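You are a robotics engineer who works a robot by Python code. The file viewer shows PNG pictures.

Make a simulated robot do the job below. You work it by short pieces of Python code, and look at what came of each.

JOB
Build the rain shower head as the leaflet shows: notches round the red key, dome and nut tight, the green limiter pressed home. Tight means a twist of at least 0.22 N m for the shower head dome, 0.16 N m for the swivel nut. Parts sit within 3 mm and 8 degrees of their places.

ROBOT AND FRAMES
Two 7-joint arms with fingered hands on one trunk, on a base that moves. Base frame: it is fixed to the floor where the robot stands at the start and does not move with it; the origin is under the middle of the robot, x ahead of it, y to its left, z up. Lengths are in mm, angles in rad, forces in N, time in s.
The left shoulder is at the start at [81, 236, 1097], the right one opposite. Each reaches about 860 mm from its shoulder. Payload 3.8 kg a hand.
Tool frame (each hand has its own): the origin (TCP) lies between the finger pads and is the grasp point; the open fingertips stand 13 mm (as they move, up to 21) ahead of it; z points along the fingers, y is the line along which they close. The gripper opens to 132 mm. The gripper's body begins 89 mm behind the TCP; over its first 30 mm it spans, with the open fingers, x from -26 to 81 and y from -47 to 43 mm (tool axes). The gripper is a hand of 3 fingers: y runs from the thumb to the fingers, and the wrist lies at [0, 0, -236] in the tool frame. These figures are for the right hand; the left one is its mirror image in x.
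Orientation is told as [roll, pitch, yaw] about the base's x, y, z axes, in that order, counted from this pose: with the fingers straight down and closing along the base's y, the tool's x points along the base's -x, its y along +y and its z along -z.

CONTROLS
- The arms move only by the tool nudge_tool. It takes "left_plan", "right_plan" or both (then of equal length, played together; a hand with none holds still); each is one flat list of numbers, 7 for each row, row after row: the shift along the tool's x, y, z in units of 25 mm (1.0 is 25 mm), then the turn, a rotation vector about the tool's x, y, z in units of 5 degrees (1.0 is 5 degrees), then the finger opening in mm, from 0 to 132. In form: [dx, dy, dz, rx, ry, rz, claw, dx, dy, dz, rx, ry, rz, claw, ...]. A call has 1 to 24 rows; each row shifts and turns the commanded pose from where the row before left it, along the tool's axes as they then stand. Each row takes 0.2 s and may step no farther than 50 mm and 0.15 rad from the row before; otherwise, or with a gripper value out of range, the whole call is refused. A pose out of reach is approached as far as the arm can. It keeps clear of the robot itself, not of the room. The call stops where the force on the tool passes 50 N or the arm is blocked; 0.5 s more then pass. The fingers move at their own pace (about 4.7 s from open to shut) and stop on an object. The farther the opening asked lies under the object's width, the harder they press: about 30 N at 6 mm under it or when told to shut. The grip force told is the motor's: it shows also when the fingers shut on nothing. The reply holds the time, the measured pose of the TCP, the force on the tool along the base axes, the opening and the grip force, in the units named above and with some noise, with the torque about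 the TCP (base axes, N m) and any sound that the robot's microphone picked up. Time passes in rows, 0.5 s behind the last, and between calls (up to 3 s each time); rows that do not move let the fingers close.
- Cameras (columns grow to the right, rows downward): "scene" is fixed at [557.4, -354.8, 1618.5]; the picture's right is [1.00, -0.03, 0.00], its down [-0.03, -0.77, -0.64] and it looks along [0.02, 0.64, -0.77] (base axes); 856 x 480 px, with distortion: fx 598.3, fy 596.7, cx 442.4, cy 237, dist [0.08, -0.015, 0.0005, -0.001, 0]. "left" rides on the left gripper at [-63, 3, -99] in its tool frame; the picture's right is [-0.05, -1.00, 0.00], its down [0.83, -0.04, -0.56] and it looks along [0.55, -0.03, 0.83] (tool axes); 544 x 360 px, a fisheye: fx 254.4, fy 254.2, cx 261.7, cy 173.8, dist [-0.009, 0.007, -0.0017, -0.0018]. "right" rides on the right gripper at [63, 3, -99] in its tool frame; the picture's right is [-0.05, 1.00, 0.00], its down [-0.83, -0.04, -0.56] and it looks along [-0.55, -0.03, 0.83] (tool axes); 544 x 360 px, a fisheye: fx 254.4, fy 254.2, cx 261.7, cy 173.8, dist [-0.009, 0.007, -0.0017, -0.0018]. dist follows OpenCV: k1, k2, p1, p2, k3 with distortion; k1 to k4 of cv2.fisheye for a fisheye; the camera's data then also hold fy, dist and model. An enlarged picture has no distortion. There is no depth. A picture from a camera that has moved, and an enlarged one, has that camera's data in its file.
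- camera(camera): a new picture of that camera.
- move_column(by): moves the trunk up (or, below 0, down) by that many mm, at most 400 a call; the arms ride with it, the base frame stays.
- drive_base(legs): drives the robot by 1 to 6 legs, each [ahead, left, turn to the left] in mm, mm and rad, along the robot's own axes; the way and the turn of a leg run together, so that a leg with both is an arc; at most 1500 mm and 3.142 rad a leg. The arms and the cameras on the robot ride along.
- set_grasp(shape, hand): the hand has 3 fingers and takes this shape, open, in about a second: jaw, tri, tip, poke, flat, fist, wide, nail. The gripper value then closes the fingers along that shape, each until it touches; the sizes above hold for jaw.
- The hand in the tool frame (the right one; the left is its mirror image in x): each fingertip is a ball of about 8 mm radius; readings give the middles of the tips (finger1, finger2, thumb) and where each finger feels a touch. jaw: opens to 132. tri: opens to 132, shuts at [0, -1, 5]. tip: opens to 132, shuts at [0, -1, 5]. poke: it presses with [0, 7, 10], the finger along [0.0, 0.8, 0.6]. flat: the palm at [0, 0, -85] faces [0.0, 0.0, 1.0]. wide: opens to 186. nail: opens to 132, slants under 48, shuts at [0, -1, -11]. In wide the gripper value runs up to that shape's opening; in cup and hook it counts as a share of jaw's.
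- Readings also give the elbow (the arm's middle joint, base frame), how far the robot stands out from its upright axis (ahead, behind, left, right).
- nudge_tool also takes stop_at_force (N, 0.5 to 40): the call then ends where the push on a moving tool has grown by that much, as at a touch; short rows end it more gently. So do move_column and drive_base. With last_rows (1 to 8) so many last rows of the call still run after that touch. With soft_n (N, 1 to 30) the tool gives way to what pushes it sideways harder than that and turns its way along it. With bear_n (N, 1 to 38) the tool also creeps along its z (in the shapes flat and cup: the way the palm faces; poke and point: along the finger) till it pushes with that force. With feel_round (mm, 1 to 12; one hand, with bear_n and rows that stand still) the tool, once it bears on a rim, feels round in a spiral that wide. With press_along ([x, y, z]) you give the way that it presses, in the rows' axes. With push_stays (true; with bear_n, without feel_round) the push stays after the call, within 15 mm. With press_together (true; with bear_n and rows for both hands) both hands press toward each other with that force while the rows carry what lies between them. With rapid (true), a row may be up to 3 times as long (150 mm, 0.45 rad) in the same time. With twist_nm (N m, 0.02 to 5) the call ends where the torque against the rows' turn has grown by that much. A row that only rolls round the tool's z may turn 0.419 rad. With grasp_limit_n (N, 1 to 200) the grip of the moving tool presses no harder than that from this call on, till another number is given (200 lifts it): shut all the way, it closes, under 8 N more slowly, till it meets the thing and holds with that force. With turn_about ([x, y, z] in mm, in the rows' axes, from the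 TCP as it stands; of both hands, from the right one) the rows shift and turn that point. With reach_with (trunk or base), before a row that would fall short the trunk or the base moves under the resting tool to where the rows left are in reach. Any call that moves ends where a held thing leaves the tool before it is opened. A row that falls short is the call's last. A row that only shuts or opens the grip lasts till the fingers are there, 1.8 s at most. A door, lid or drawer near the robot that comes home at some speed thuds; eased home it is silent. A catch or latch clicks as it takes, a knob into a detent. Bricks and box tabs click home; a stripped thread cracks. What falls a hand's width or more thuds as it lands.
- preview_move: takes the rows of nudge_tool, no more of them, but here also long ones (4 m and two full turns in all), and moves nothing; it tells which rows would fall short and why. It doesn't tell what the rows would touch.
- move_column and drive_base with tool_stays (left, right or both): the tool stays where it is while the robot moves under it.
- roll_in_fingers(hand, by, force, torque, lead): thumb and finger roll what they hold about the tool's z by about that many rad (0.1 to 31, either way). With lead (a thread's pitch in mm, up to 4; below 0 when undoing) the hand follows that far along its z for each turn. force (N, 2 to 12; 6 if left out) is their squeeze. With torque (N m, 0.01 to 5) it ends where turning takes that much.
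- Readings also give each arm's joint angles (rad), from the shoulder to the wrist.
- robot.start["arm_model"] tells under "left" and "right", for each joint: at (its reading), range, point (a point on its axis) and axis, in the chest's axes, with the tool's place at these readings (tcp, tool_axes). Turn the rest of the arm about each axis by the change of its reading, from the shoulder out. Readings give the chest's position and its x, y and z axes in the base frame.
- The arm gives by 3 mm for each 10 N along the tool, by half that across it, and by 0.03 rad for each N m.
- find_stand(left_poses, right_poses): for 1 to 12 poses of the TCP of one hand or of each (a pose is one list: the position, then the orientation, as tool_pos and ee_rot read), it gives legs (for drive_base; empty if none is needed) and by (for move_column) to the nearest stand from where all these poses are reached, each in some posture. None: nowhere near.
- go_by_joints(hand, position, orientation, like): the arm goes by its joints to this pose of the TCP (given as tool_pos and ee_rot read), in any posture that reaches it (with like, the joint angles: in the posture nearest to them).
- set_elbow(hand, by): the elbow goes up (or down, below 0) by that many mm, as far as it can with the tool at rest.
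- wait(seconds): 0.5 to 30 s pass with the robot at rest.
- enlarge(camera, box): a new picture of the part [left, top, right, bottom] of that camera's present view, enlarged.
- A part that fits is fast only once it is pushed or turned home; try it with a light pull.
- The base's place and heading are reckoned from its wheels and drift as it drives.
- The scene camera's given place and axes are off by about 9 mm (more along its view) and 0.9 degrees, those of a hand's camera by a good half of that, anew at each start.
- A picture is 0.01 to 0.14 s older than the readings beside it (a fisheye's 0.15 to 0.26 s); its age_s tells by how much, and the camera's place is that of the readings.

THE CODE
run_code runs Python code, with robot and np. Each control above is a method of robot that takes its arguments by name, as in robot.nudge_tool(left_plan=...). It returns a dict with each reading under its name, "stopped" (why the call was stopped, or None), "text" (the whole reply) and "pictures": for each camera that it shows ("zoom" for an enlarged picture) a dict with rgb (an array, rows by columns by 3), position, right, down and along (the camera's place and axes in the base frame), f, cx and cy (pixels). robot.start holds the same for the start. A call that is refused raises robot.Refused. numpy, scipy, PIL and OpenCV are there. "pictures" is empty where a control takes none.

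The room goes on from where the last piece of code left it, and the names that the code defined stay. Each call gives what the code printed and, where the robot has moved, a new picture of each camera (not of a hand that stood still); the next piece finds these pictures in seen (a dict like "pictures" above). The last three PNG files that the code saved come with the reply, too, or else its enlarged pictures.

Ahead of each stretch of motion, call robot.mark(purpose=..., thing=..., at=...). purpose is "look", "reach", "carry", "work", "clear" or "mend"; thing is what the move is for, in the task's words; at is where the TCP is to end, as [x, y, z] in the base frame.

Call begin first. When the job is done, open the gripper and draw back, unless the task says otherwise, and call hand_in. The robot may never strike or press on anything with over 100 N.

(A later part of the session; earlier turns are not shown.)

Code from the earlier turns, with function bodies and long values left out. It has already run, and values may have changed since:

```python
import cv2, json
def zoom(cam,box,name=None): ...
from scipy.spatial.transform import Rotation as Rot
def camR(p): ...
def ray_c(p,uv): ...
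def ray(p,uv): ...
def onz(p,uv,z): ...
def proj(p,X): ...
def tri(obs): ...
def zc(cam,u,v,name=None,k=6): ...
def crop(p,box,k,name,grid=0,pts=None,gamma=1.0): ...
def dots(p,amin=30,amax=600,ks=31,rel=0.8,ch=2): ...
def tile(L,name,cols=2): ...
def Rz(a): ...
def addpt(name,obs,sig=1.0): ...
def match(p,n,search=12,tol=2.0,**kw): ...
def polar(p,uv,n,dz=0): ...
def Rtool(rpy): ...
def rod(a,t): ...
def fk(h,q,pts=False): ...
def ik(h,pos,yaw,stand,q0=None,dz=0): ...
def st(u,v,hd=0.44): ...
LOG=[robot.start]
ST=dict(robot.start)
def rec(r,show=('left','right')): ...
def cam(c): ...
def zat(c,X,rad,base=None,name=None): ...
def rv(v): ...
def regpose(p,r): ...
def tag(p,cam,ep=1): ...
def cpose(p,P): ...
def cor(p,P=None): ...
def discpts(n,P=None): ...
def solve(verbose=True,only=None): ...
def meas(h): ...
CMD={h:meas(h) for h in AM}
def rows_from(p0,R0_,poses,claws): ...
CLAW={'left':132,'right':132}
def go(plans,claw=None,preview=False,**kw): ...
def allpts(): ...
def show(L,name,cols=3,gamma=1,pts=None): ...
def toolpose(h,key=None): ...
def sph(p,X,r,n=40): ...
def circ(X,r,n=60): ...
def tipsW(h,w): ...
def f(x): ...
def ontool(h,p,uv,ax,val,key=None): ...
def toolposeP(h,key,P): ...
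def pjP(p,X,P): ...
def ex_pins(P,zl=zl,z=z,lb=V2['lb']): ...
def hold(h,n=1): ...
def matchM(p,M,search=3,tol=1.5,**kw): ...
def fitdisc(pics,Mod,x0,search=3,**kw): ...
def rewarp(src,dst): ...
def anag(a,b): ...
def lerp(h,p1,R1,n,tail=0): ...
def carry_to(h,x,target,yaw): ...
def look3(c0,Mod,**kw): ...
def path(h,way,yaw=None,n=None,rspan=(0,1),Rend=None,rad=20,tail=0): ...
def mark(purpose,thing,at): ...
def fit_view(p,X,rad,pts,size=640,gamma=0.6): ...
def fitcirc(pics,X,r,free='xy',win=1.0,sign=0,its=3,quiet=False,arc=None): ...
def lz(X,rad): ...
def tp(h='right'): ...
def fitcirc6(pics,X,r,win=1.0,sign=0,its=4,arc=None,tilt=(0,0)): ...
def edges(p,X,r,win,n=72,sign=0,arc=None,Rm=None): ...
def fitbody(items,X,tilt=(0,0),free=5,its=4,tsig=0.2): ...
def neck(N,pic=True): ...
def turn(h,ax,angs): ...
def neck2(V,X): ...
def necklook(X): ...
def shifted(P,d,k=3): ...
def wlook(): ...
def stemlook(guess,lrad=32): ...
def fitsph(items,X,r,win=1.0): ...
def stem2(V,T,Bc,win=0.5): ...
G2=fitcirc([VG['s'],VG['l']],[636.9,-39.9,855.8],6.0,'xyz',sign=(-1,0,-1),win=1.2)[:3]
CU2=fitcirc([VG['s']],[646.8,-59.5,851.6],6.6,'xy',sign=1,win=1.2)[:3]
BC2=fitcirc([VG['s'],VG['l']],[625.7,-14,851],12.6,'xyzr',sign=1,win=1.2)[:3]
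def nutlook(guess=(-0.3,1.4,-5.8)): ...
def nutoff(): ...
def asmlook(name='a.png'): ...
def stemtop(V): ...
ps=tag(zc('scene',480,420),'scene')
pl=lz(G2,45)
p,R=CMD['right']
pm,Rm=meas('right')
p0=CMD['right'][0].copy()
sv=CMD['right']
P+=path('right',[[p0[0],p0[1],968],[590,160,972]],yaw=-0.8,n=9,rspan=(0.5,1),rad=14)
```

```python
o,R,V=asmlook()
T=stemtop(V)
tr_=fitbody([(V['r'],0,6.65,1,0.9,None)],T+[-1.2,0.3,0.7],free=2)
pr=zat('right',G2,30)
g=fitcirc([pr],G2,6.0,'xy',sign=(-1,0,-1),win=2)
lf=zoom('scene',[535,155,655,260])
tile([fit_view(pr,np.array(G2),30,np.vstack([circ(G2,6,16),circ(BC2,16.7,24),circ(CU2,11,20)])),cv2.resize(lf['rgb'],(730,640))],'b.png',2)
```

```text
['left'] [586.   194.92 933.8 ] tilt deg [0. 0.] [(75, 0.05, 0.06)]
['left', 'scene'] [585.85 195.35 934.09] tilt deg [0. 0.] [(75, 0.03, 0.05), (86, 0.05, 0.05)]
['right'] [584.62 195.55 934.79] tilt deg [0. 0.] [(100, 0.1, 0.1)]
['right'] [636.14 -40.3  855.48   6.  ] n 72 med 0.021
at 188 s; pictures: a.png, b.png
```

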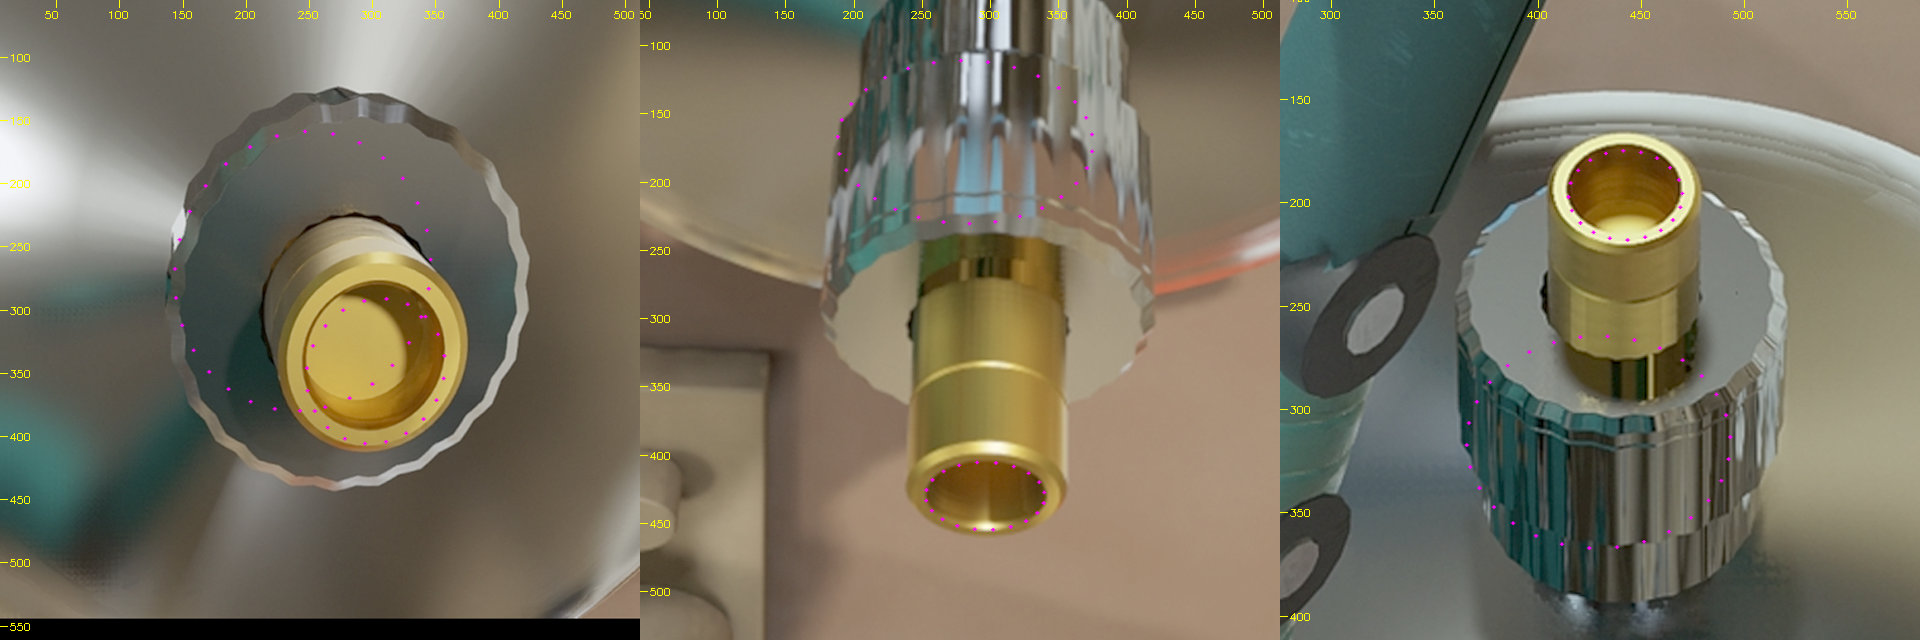

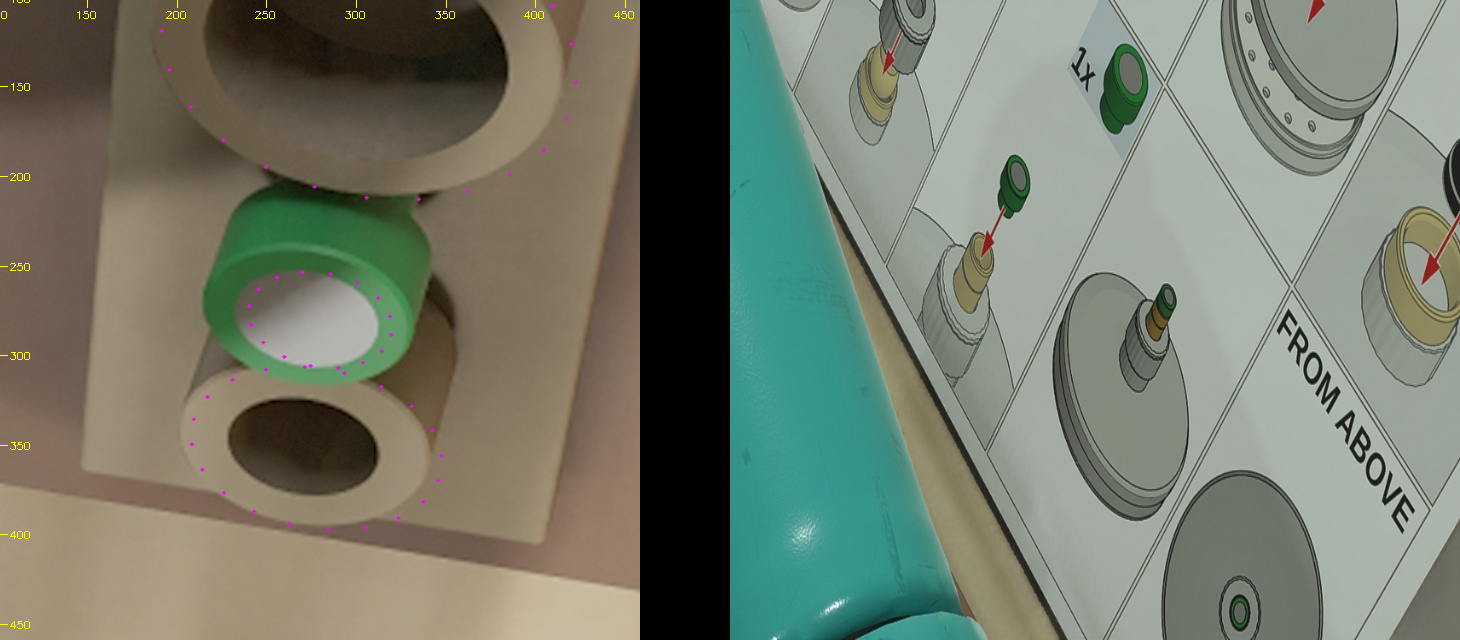

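```python
Rg=Rtool([0,0,-1.15]); OB=np.array([0.2,0.7,0])
tg=np.array([G2[0]-1.3,G2[1]+1.0,872.])-Rg@OB
mark('reach','green limiter',[tg[0],tg[1],850.5])
P=path('right',[[628,5,950],[tg[0],tg[1],905],tg],yaw=-1.15,n=18,rspan=(0,0.7),rad=30,tail=2)
r=go({'right':P},{'right':26})
o,R=tp(); pr=zat('right',G2,42); pl=lz(G2+[0,0,10],45)
g=fitcirc([pr],G2+[-1.3,1,0.7],6.0,'xy',sign=(-1,0,-1),win=2)
g3=fitcirc([pr],g[:3],6.0,'xyz',sign=(-1,0,-1),win=1)
print('in tool',R.T@(g[:3]-o),R.T@(g3[:3]-o))
tile([fit_view(pr,np.array(G2)+[0,0,8],42,np.vstack([circ(g[:3],6,16),circ(BC2+g[:3]-G2,16.7,24),circ(CU2+g[:3]-G2,11,20)]),size=900)],'a.png',1)
```

```text
t 192.4 stopped: None
  right pos [636.3, -37.9, 871.2] rot [-0.001, 0.003, -1.156] F [0.2, 0.0, -0.6] T [0.01, -0.02, 0.01] w 25.4 gf 0.1
    tips [[11.8, 21.1, -10.9], [-11.4, 21.1, -10.6], [-0.4, -21.9, -12.1]] q [1.511, 1.628, -1.051, 2.292, 1.663, -1.445, 1.04]
  extra {'left_mean force': [0.07, 0.22, 0.09], 'right_mean force': [-0.2, 0.25, 0.48], "right joints allow a turn about the tool's z of": [1.92, -4.014]}
    err [ 1.05  1.23 -0.8 ] [ 2.34  2.13 -6.  ]
['right'] [635.39 -39.21 856.18   6.  ] n 72 med 0.033
['right'] [635.51 -39.51 855.6    6.  ] n 72 med 0.012
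in tool [-0.65 -0.42 13.93] [-0.96 -0.43 14.51]
at 192 s; pictures: scene, right, a.png
```

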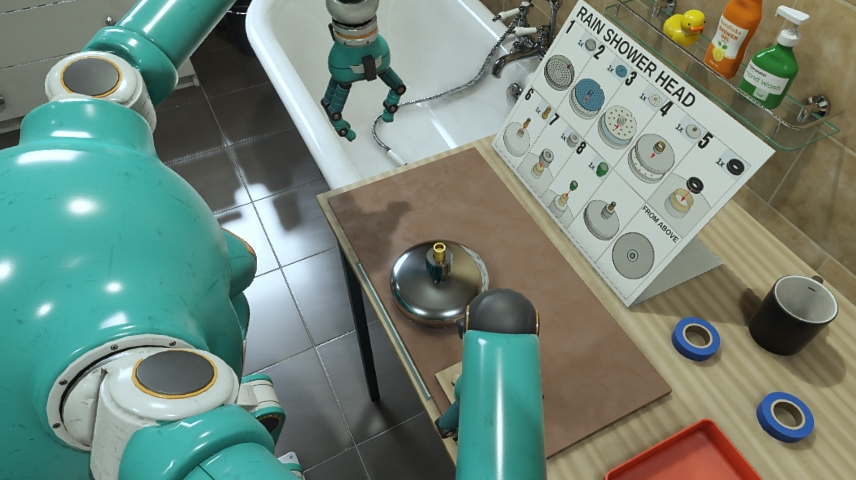

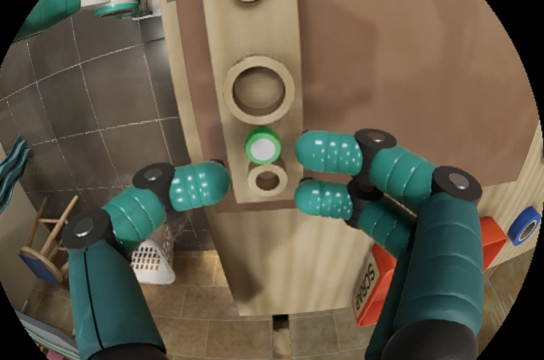

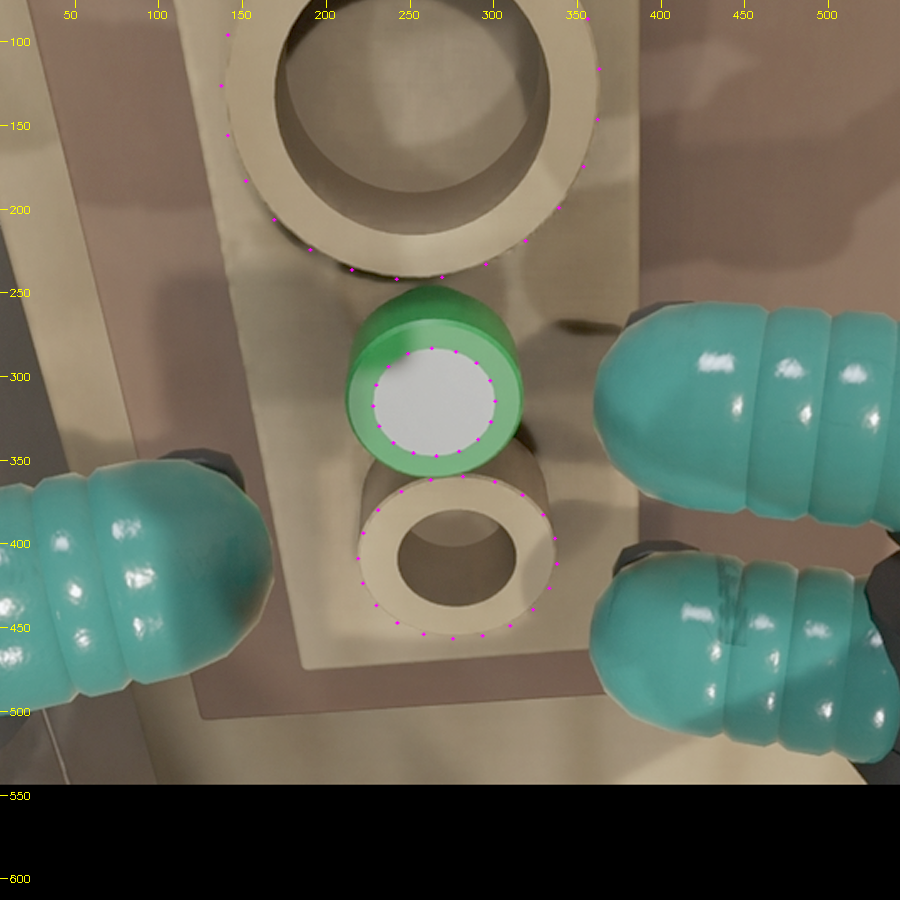

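```python
d=g3[:3]-G2
b3=fitcirc([pr],BC2+d,16.7,'xyz',win=1.0); b4=fitcirc([pr],BC2+d,16.7,'xyr',win=1.0)
c3=fitcirc([pr],CU2+d,11,'xyz',win=1.0); c4=fitcirc([pr],CU2+d,11,'xyr',win=1.0)
for n,x in (('lim',g3),('big',b3),('big',b4),('small',c3),('small',c4)): print(n,R.T@(x[:3]-o),x[3])
print(o,Rot.from_matrix(R@Rg.T).as_rotvec())
# fingertip silhouettes
tips=np.array(ST['right_fingertips'])
def sil(c,r=8):
    cw=o+R@c; v=cw-cor(pr)['position']; v/=np.linalg.norm(v); a=np.cross(v,[0,0,1.]); a/=np.linalg.norm(a); b=np.cross(v,a); t=np.linspace(0,6.28,24)[:,None]
    return cw+r*(np.cos(t)*a+np.sin(t)*b)
pl=lz(o+[0,0,0],40); ps=tag(zc('scene',470,420),'scene')
tile([fit_view(pr,np.array(G2)+[0,0,12],42,np.vstack([sil(t) for t in tips])),fit_view(pl,o,40,o+tips@R.T),fit_view(ps,o,40,o+tips@R.T)],'a.png',3)
```

```text
['right'] [624.02 -13.99 850.3   16.7 ] n 66 med 0.044
['right'] [623.91 -13.66 851.56  16.52] n 66 med 0.044
['right'] [645.58 -59.28 850.77  11.  ] n 66 med 0.065
['right'] [645.32 -58.66 851.72  10.91] n 66 med 0.066
lim [-0.96 -0.43 14.51] 6.0
big [27.01 -0.64 19.89] 16.7
big [27.36 -0.61 18.64] 16.516156652649855
small [-23.13   0.81  19.27] 11.0
small [-22.46   0.82  18.33] 10.908228369148599
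[635.54 -38.49 870.11] [ 0.    0.   -0.01]
at 192 s; pictures: a.png
```

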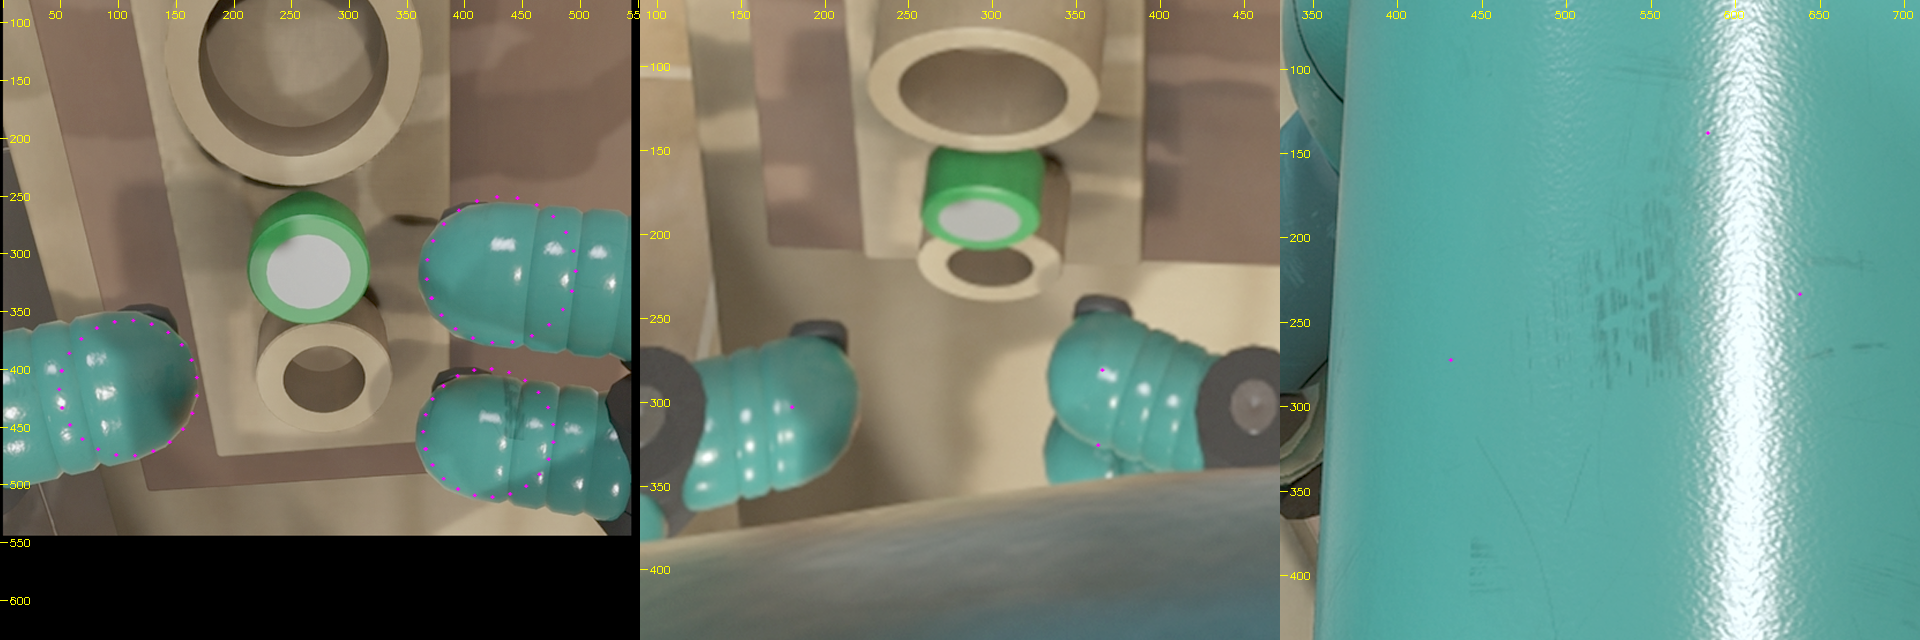

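```python
p,Rc=CMD['right']
p1=p+Rc@np.array([-1.0,-1.0,20.6])
mark('reach','green limiter',p1)
r=go({'right':lerp('right',p1,Rc,5,tail=2)},stop_at_force=3)
def limlook(z=5):
    o,R=tp(); pr=zat('right',o+[0,0,z],30); pl=lz(o+[0,0,z],32)
    return o,R,pr,pl
o,R,pr,pl=limlook()
g4=fitcirc([pr],g3[:3],6.0,'xyz',sign=(-1,0,-1),win=1.5); print('in tool',R.T@(g4[:3]-o),o)
tile([fit_view(pr,o+[0,0,5],30,circ(g4[:3],6,16),size=900),fit_view(pl,o+[0,0,5],30,None,size=900)],'a.png',2)
```

```text
t 194.1 stopped: None
  right pos [634.4, -39.9, 848.5] rot [-0.001, 0.003, -1.156] F [0.0, -0.2, -0.2] T [-0.01, 0.0, -0.01] w 25.4 gf 0.1
    tips [[11.8, 21.1, -10.9], [-11.4, 21.1, -10.6], [-0.4, -21.9, -12.1]] q [1.464, 1.616, -1.073, 2.297, 1.606, -1.403, 1.045]
  extra {'left_mean force': [-0.24, -0.08, -0.34], 'right_mean force': [-0.63, -0.36, -0.49], "right joints allow a turn about the tool's z of": [1.92, -4.014]}
    err [-0.34  0.55 -2.9 ] [ 2.34  2.13 -6.  ]
['right'] [636.83 -39.36 854.68   6.  ] n 71 med 0.043
in tool [-0.24  1.45 -6.38] [635.39 -39.71 848.3 ]
at 194 s; pictures: scene, right, a.png
```

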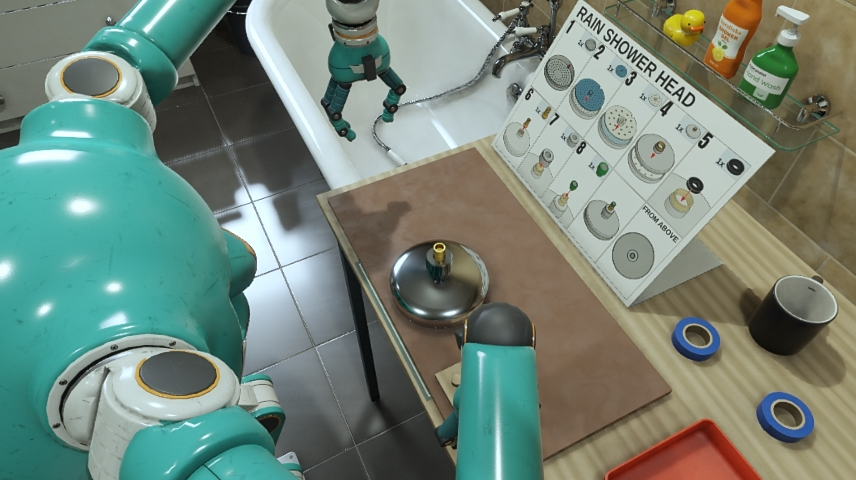

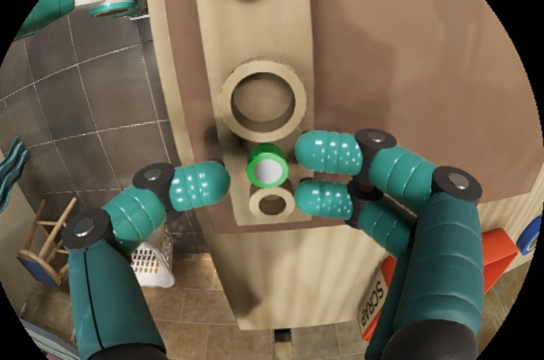

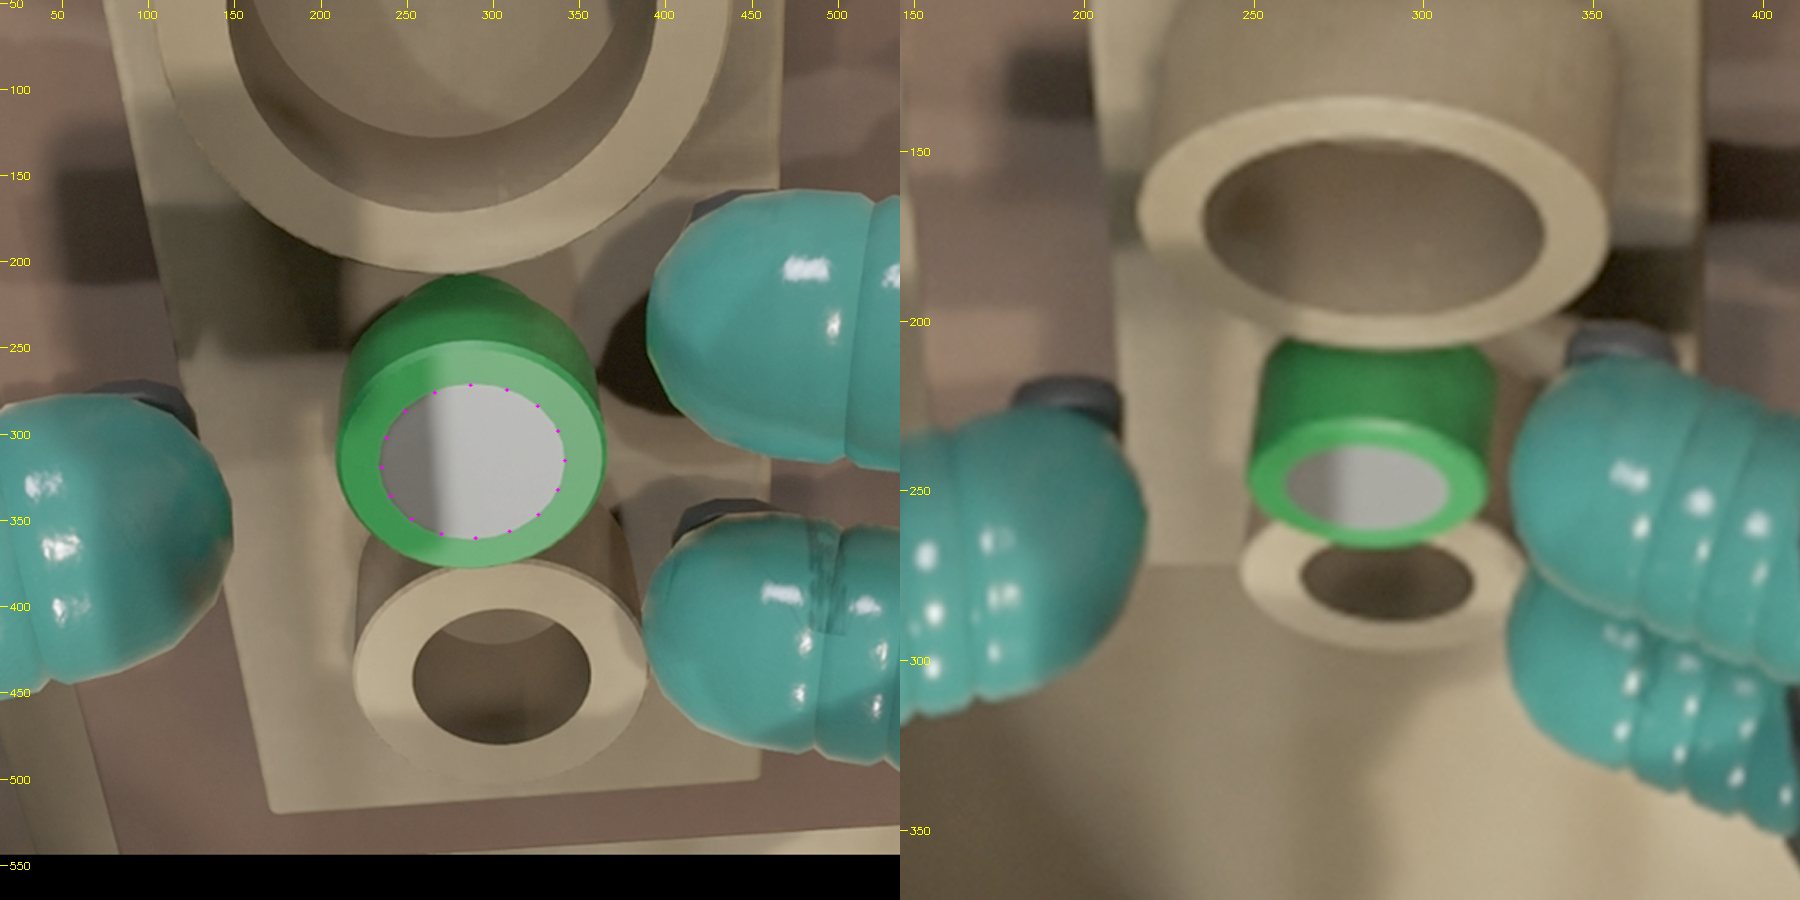

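```python
r=go({'right':hold('right',3)},{'right':0},grasp_limit_n=5)
o,R,pr,pl=limlook()
g5=fitcirc([pr],g4[:3],6.0,'xyz',sign=(-1,0,-1),win=1.5); print('in tool',R.T@(g5[:3]-o),o)
tile([fit_view(pr,o+[0,0,5],30,circ(g5[:3],6,16),size=900),fit_view(pl,o+[0,0,5],30,None,size=900)],'a.png',2)
```

```text
t 195.7 stopped: None
  right pos [634.4, -40.0, 848.9] rot [-0.001, 0.003, -1.156] F [0.6, -0.6, 1.0] T [0.02, -0.02, 0.0] w 7.9 gf 4.7
    tips [[11.6, 11.6, -10.7], [-12.3, 10.1, -11.0], [-0.1, -15.2, -12.4]] q [1.464, 1.618, -1.072, 2.297, 1.607, -1.405, 1.045]
  extra {'left_mean force': [-0.04, 0.09, 0.04], 'right_mean force': [0.17, 0.01, 0.58], 'right_touch': [[6.5, 5.7, -4.1], [-7.6, 5.3, -3.9], [-0.1, -7.9, -4.7]], "right joints allow a turn about the tool's z of": [1.92, -4.014]}
    err [-0.34  0.45 -2.5 ] [ 2.34  2.13 -6.  ]
['right'] [634.91 -39.48 855.64   6.  ] n 72 med 0.022
in tool [ 0.53 -0.31 -6.93] [635.4  -39.82 848.7 ]
at 196 s; pictures: scene, right, a.png
```

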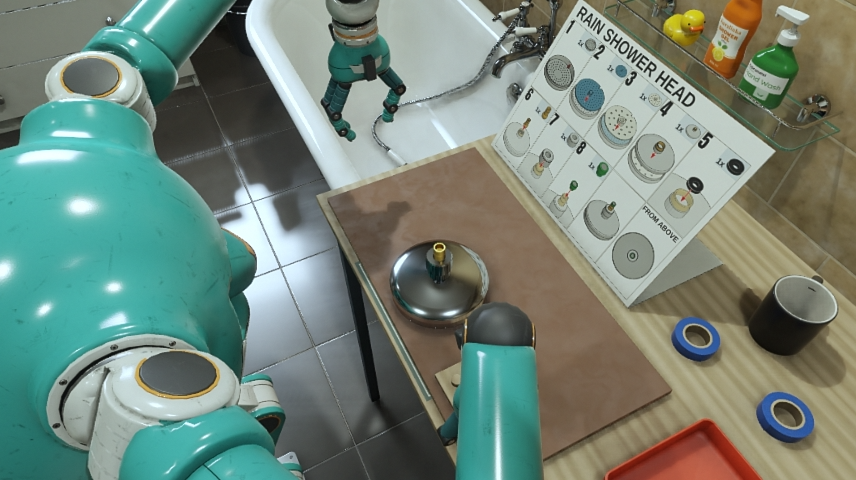

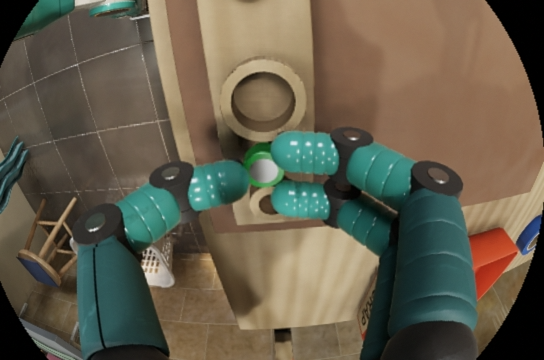

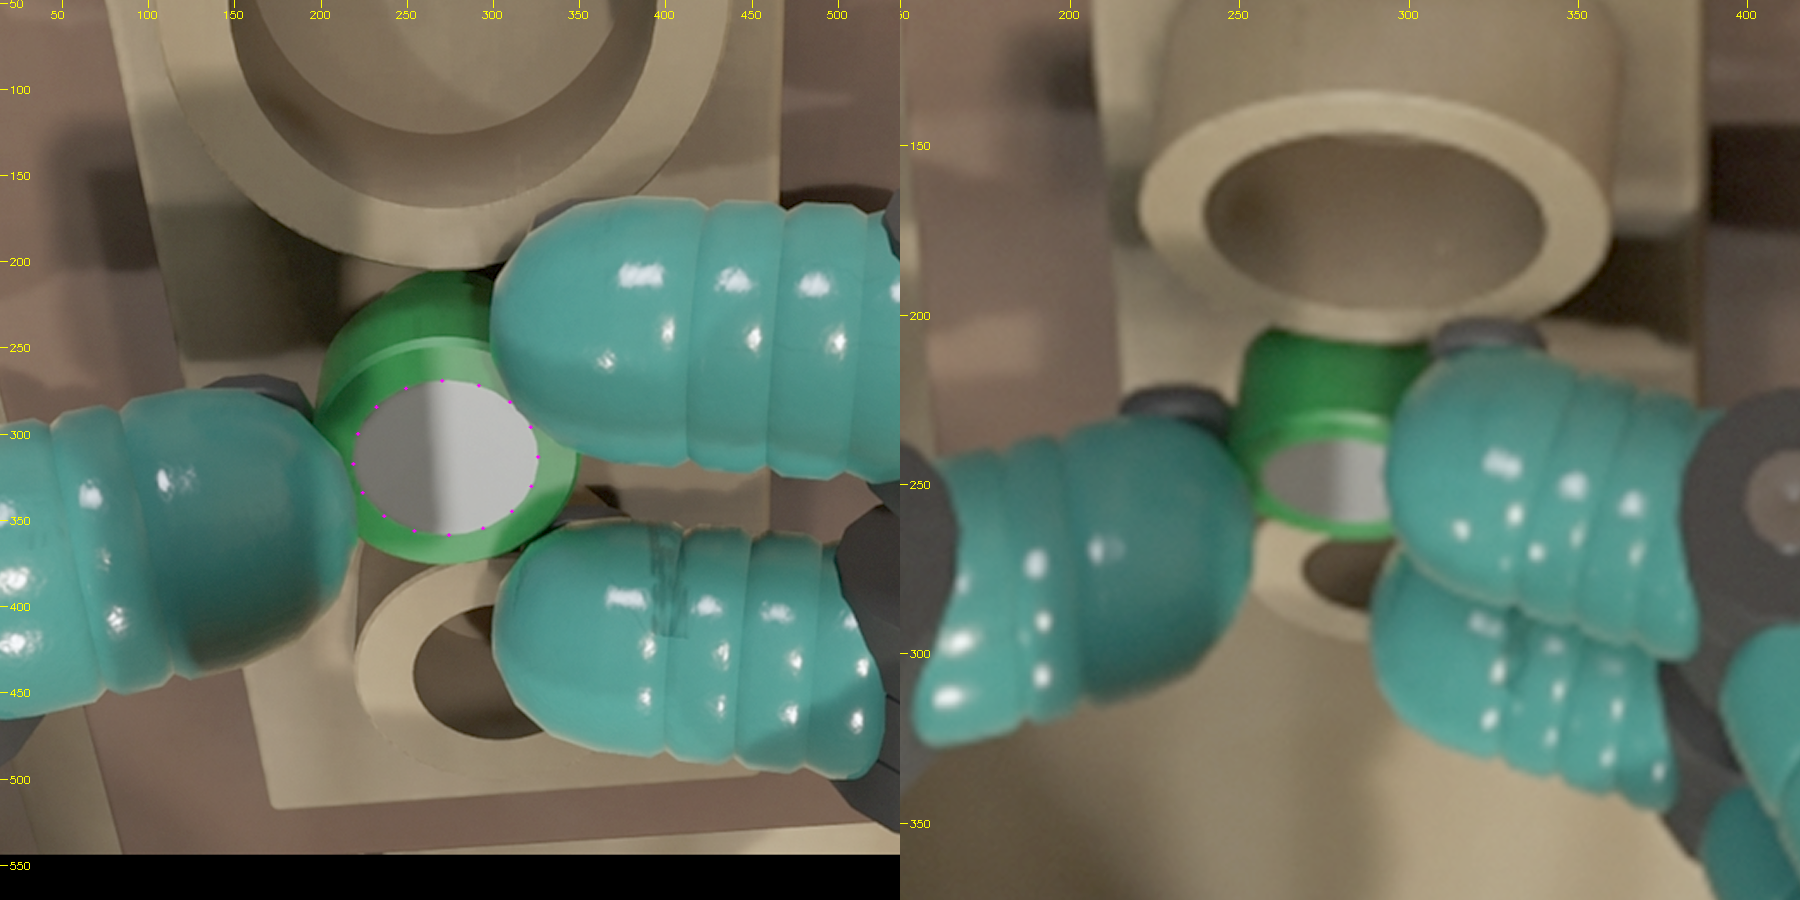

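```python
p,Rc=CMD['right']
mark('carry','green limiter',[T[0]-1.2,T[1],T[2]+10])
P=[(p+[0,0,z],Rc) for z in (2,6,13,20,25,25,25)]
r=go({'right':P})
o,R,pr,pl=limlook(0)
g6=fitcirc([pr],o+R@np.array([0.5,-0.3,-6.9]),6.0,'xyz',sign=(-1,0,-1),win=1.5); print('in tool',R.T@(g6[:3]-o),o)
tile([fit_view(pr,o+[0,0,0],22,circ(g6[:3],6,16),size=900),fit_view(pl,o+[0,0,0],22,None,size=900)],'a.png',2)
```

```text
t 197.1 stopped: None
  right pos [634.9, -40.1, 873.5] rot [-0.001, 0.003, -1.156] F [0.9, 0.2, -0.5] T [-0.01, 0.03, -0.03] w 7.4 gf 3.5
    tips [[11.6, 11.6, -10.7], [-12.3, 10.1, -11.0], [-0.1, -15.2, -12.4]] q [1.504, 1.639, -1.035, 2.295, 1.674, -1.45, 1.033]
  extra {'left_mean force': [0.33, -0.1, -0.56], 'right_mean force': [0.09, -0.19, -0.02], 'right_touch': [[6.7, 6.4, -3.2], [-6.4, 4.9, -4.2], [0.3, -8.2, -3.7]], "right joints allow a turn about the tool's z of": [1.92, -4.014]}
    err [ 0.16  0.35 -2.9 ] [ 2.34  2.13 -6.  ]
['right'] [634.2  -39.9  880.78   6.  ] n 71 med 0.052
in tool [ 1.15 -0.46 -7.3 ] [635.07 -40.75 873.48]
at 197 s; pictures: scene, right, a.png
```

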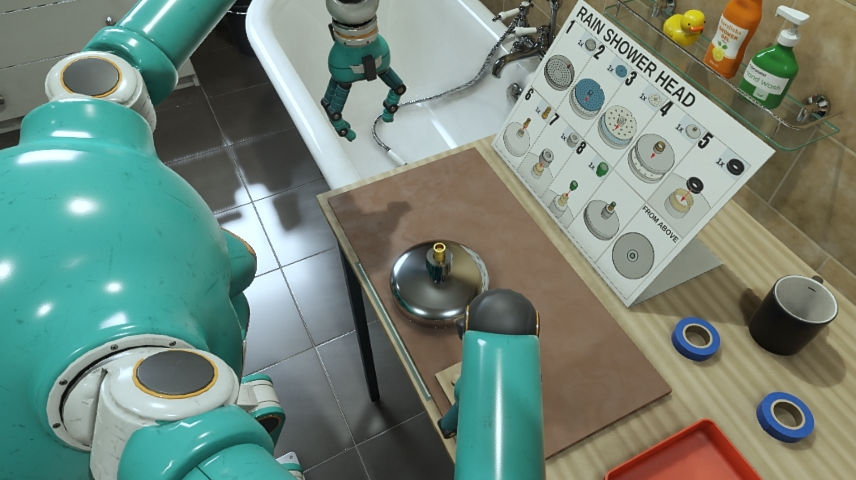

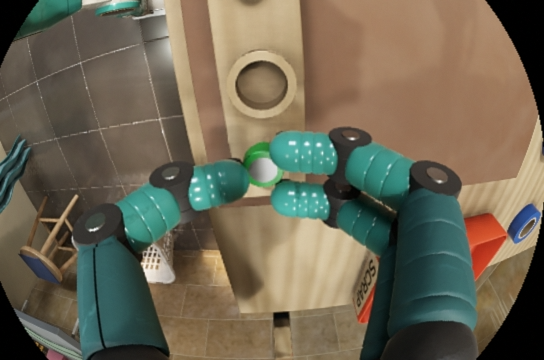

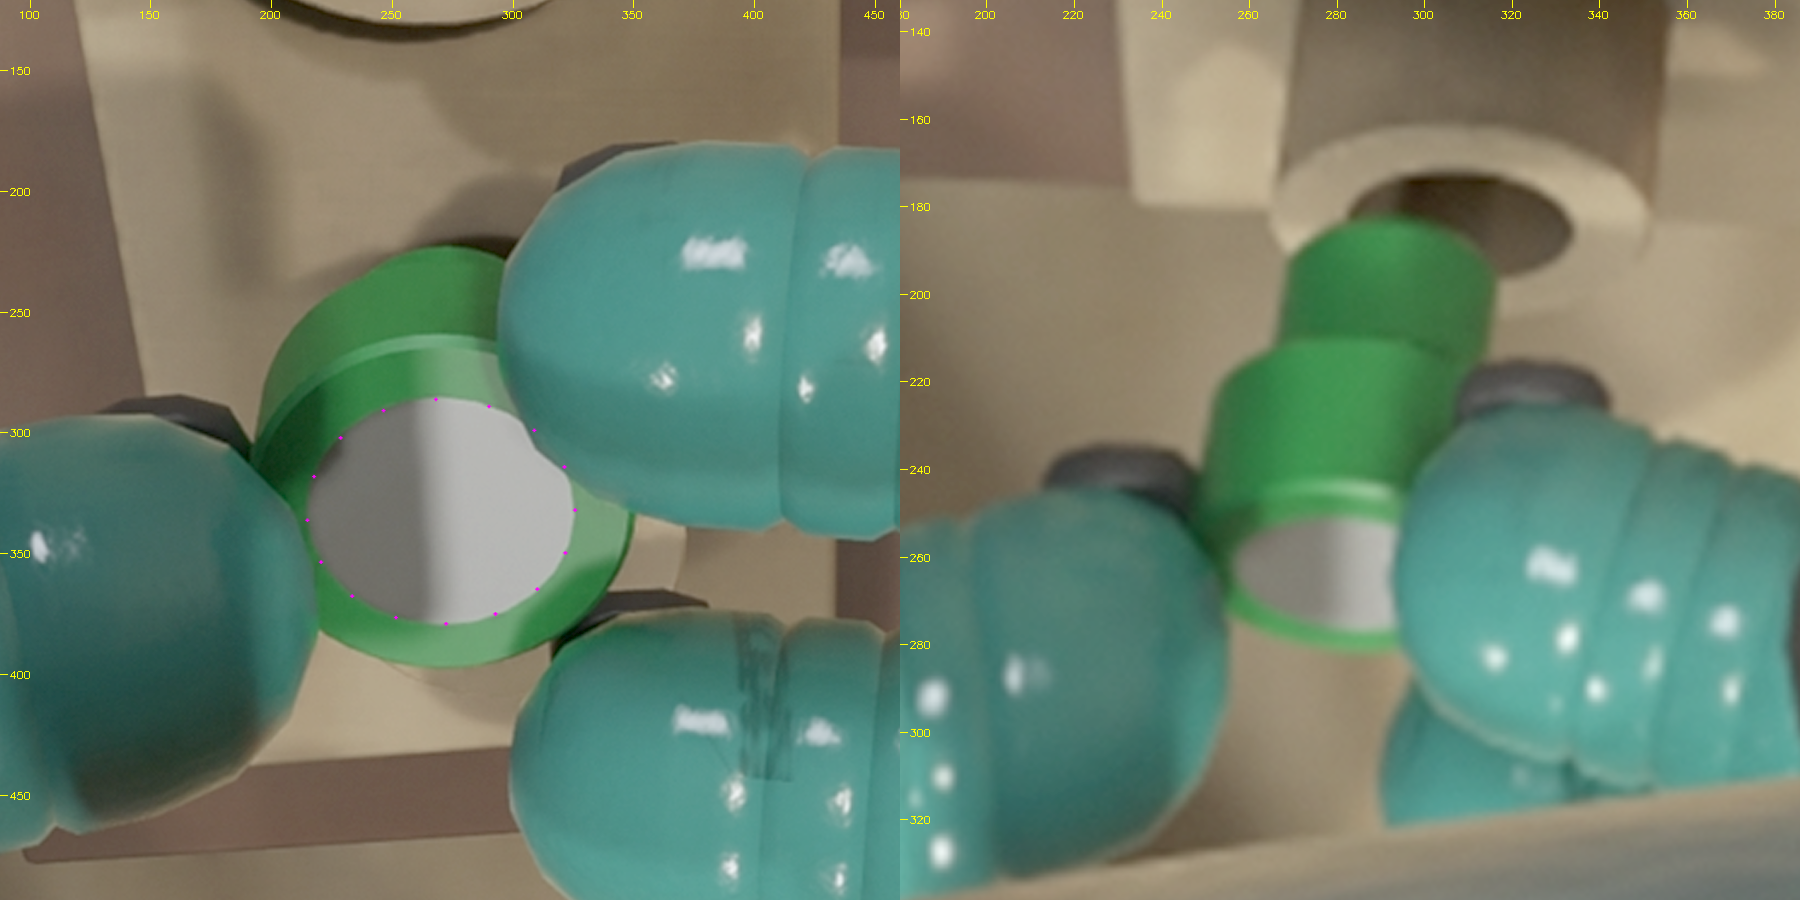

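```python
xr=fitbody([(pr,0,6.0,(-1,0,-1),0.6,None)],g6[:3],free=5)
xl=fitbody([(pl,0,6.0,(-1,0,-1),1.5,None)],g6[:3]+[1.3,-1,-0.5],free=2)
xl=fitbody([(pl,0,6.0,(-1,0,-1),1.0,None)],xl[:3],free=5)
def limpts(x,hl=8.7,L=17,rp=6.3):
    Rm=rv(np.r_[x[3:5],0]); a=np.linspace(0,2*np.pi,28)[:-1]; c=np.c_[np.cos(a),np.sin(a),0*a]
    return np.vstack([x[:3]+(c*r+[0,0,dz])@Rm.T for r,dz in ((6,0),(9,-0.9),(9,-hl),(rp,-L))])
tile([fit_view(pr,o,16,limpts(xr),size=900),fit_view(pl,o,16,limpts(np.r_[xl[:3],xr[3:]]),size=900)],'a.png',2)
```

```text
['right'] [634.34 -40.36 880.02] tilt deg [-1.09 -2.11] [(96, 0.0, 0.02)]
['left'] [634.82 -38.87 880.28] tilt deg [0. 0.] [(61, 0.06, 0.11)]
['left'] [633.78 -35.75 881.88] tilt deg [-0.91 -2.16] [(68, -0.01, 0.05)]
at 197 s; pictures: a.png
```

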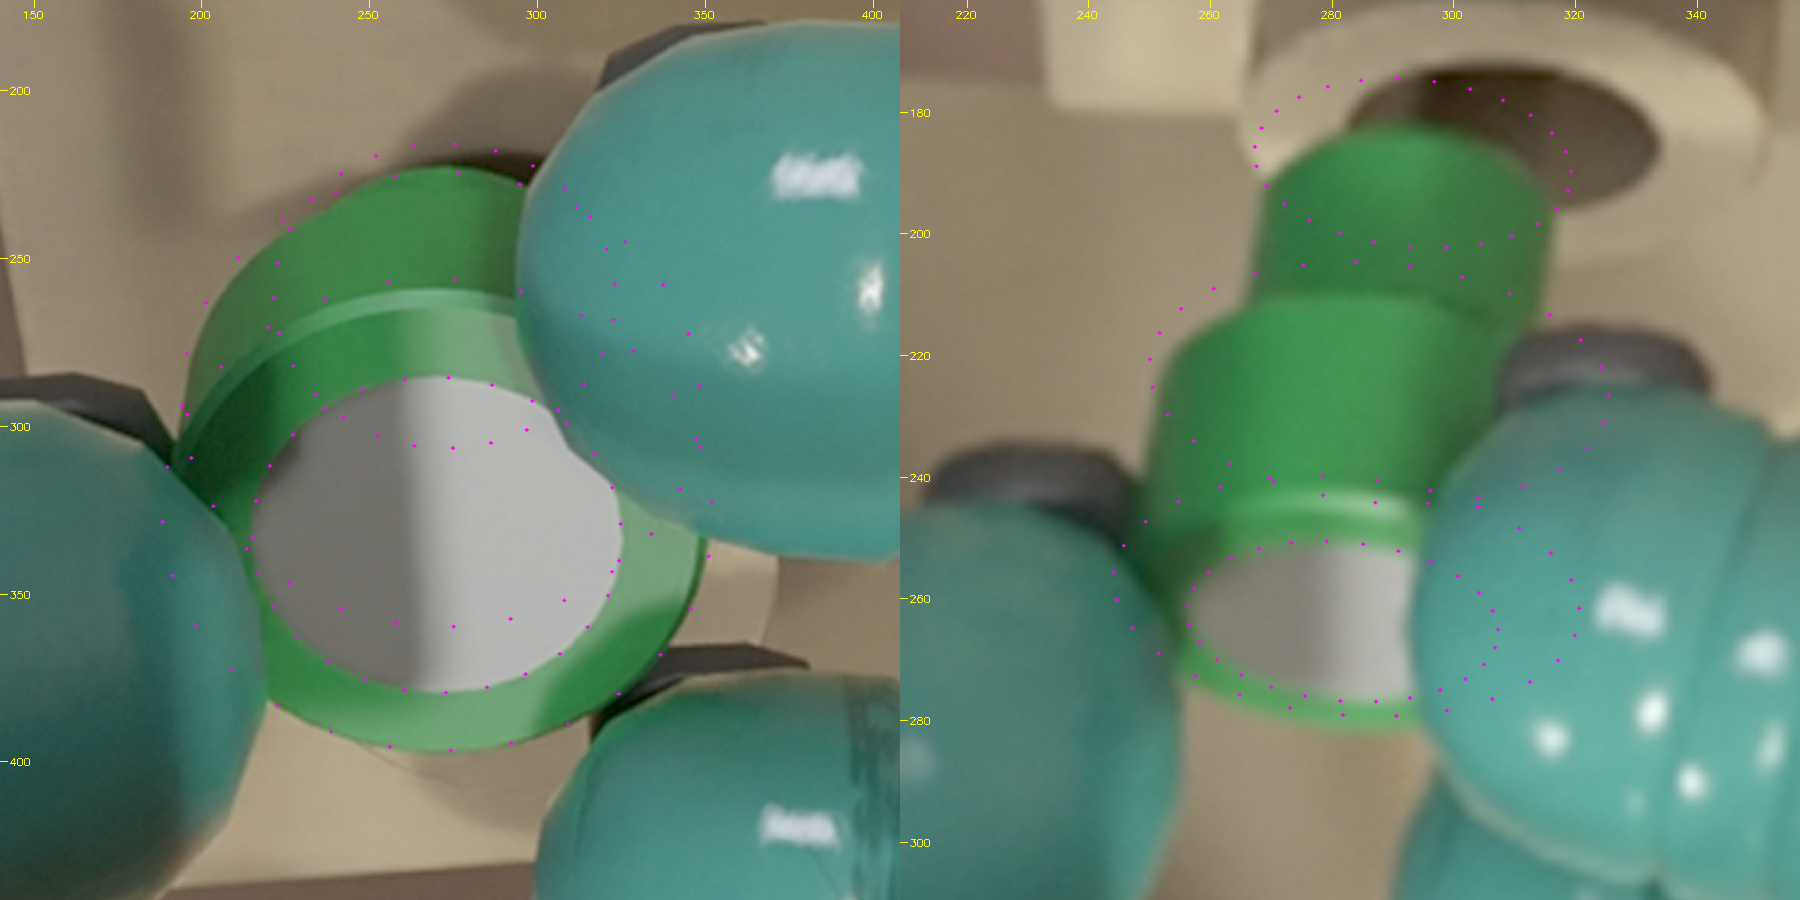

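```python
LT=R.T@(xr[:3]-o); LN=R.T@rv(np.r_[xr[3:],0])[:,2]; print(LT,LN)
tgt=T+[-1.2,0.3,0.7+17+3.5]
p1,R1=carry_to('right',np.r_[xr,0],tgt,0.0); print(p1)
mark('carry','green limiter',p1-[0,0,12])
P=path('right',[[632,-15,935],[p1[0]+3,p1[1]-14,p1[2]+16],p1],Rend=R1,n=15,rad=30,tail=2)
for q,_ in P: print(np.round(q),end=' ')
r=go({'right':P})
def inslook():
    o,R=tp(); X=T+[0,0,8]
    V={'r':zat('right',X,26),'l':lz(X,26),'s':tag(zc('scene',437,240),'scene')}
    return o,R,V
o,R,V=inslook()
tile([fit_view(V[k],T+[0,0,8],22,circ(T,6.65,20)) for k in 'rls'],'a.png',3)
```

```text
[ 0.67 -0.52 -6.54] [ 0.04 -0.03 -1.  ]
[584.92 195.63 951.66]
[635. -39. 880.] [634. -35. 889.] [633. -28. 902.] [631. -17. 918.] [628.   2. 932.] [623.  26. 940.] [617.  52. 945.] [611.  78. 950.] [605. 104. 955.] [600. 129. 959.] [595. 152. 961.] [590. 171. 963.] [587. 186. 960.] [585. 193. 954.] [585. 196. 952.] [585. 196. 952.] [585. 196. 952.] t 200.6 stopped: None
  right pos [585.6, 196.8, 951.0] rot [-0.023, 0.03, -1.158] F [-1.3, 0.7, 0.8] T [0.01, -0.01, -0.01] w 7.3 gf 3.2
    tips [[11.6, 11.6, -10.7], [-12.3, 10.1, -11.0], [0.0, -14.8, -11.8]] q [1.939, 0.871, -1.103, 1.909, 1.742, -1.7, 1.477]
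  extra {'left_mean force': [-0.14, 0.46, 0.66], 'right_mean force': [-0.06, -0.01, 0.18], 'right_touch': [[7.1, 5.5, -3.3], [-6.9, 4.8, -3.9], [0.0, -9.3, -4.3]], "right joints allow a turn about the tool's z of": [1.571, -4.363]}
    err [ 0.68  1.17 -0.66] [-1.08 -3.57 -7.67]
at 201 s; pictures: scene, right, a.png
```

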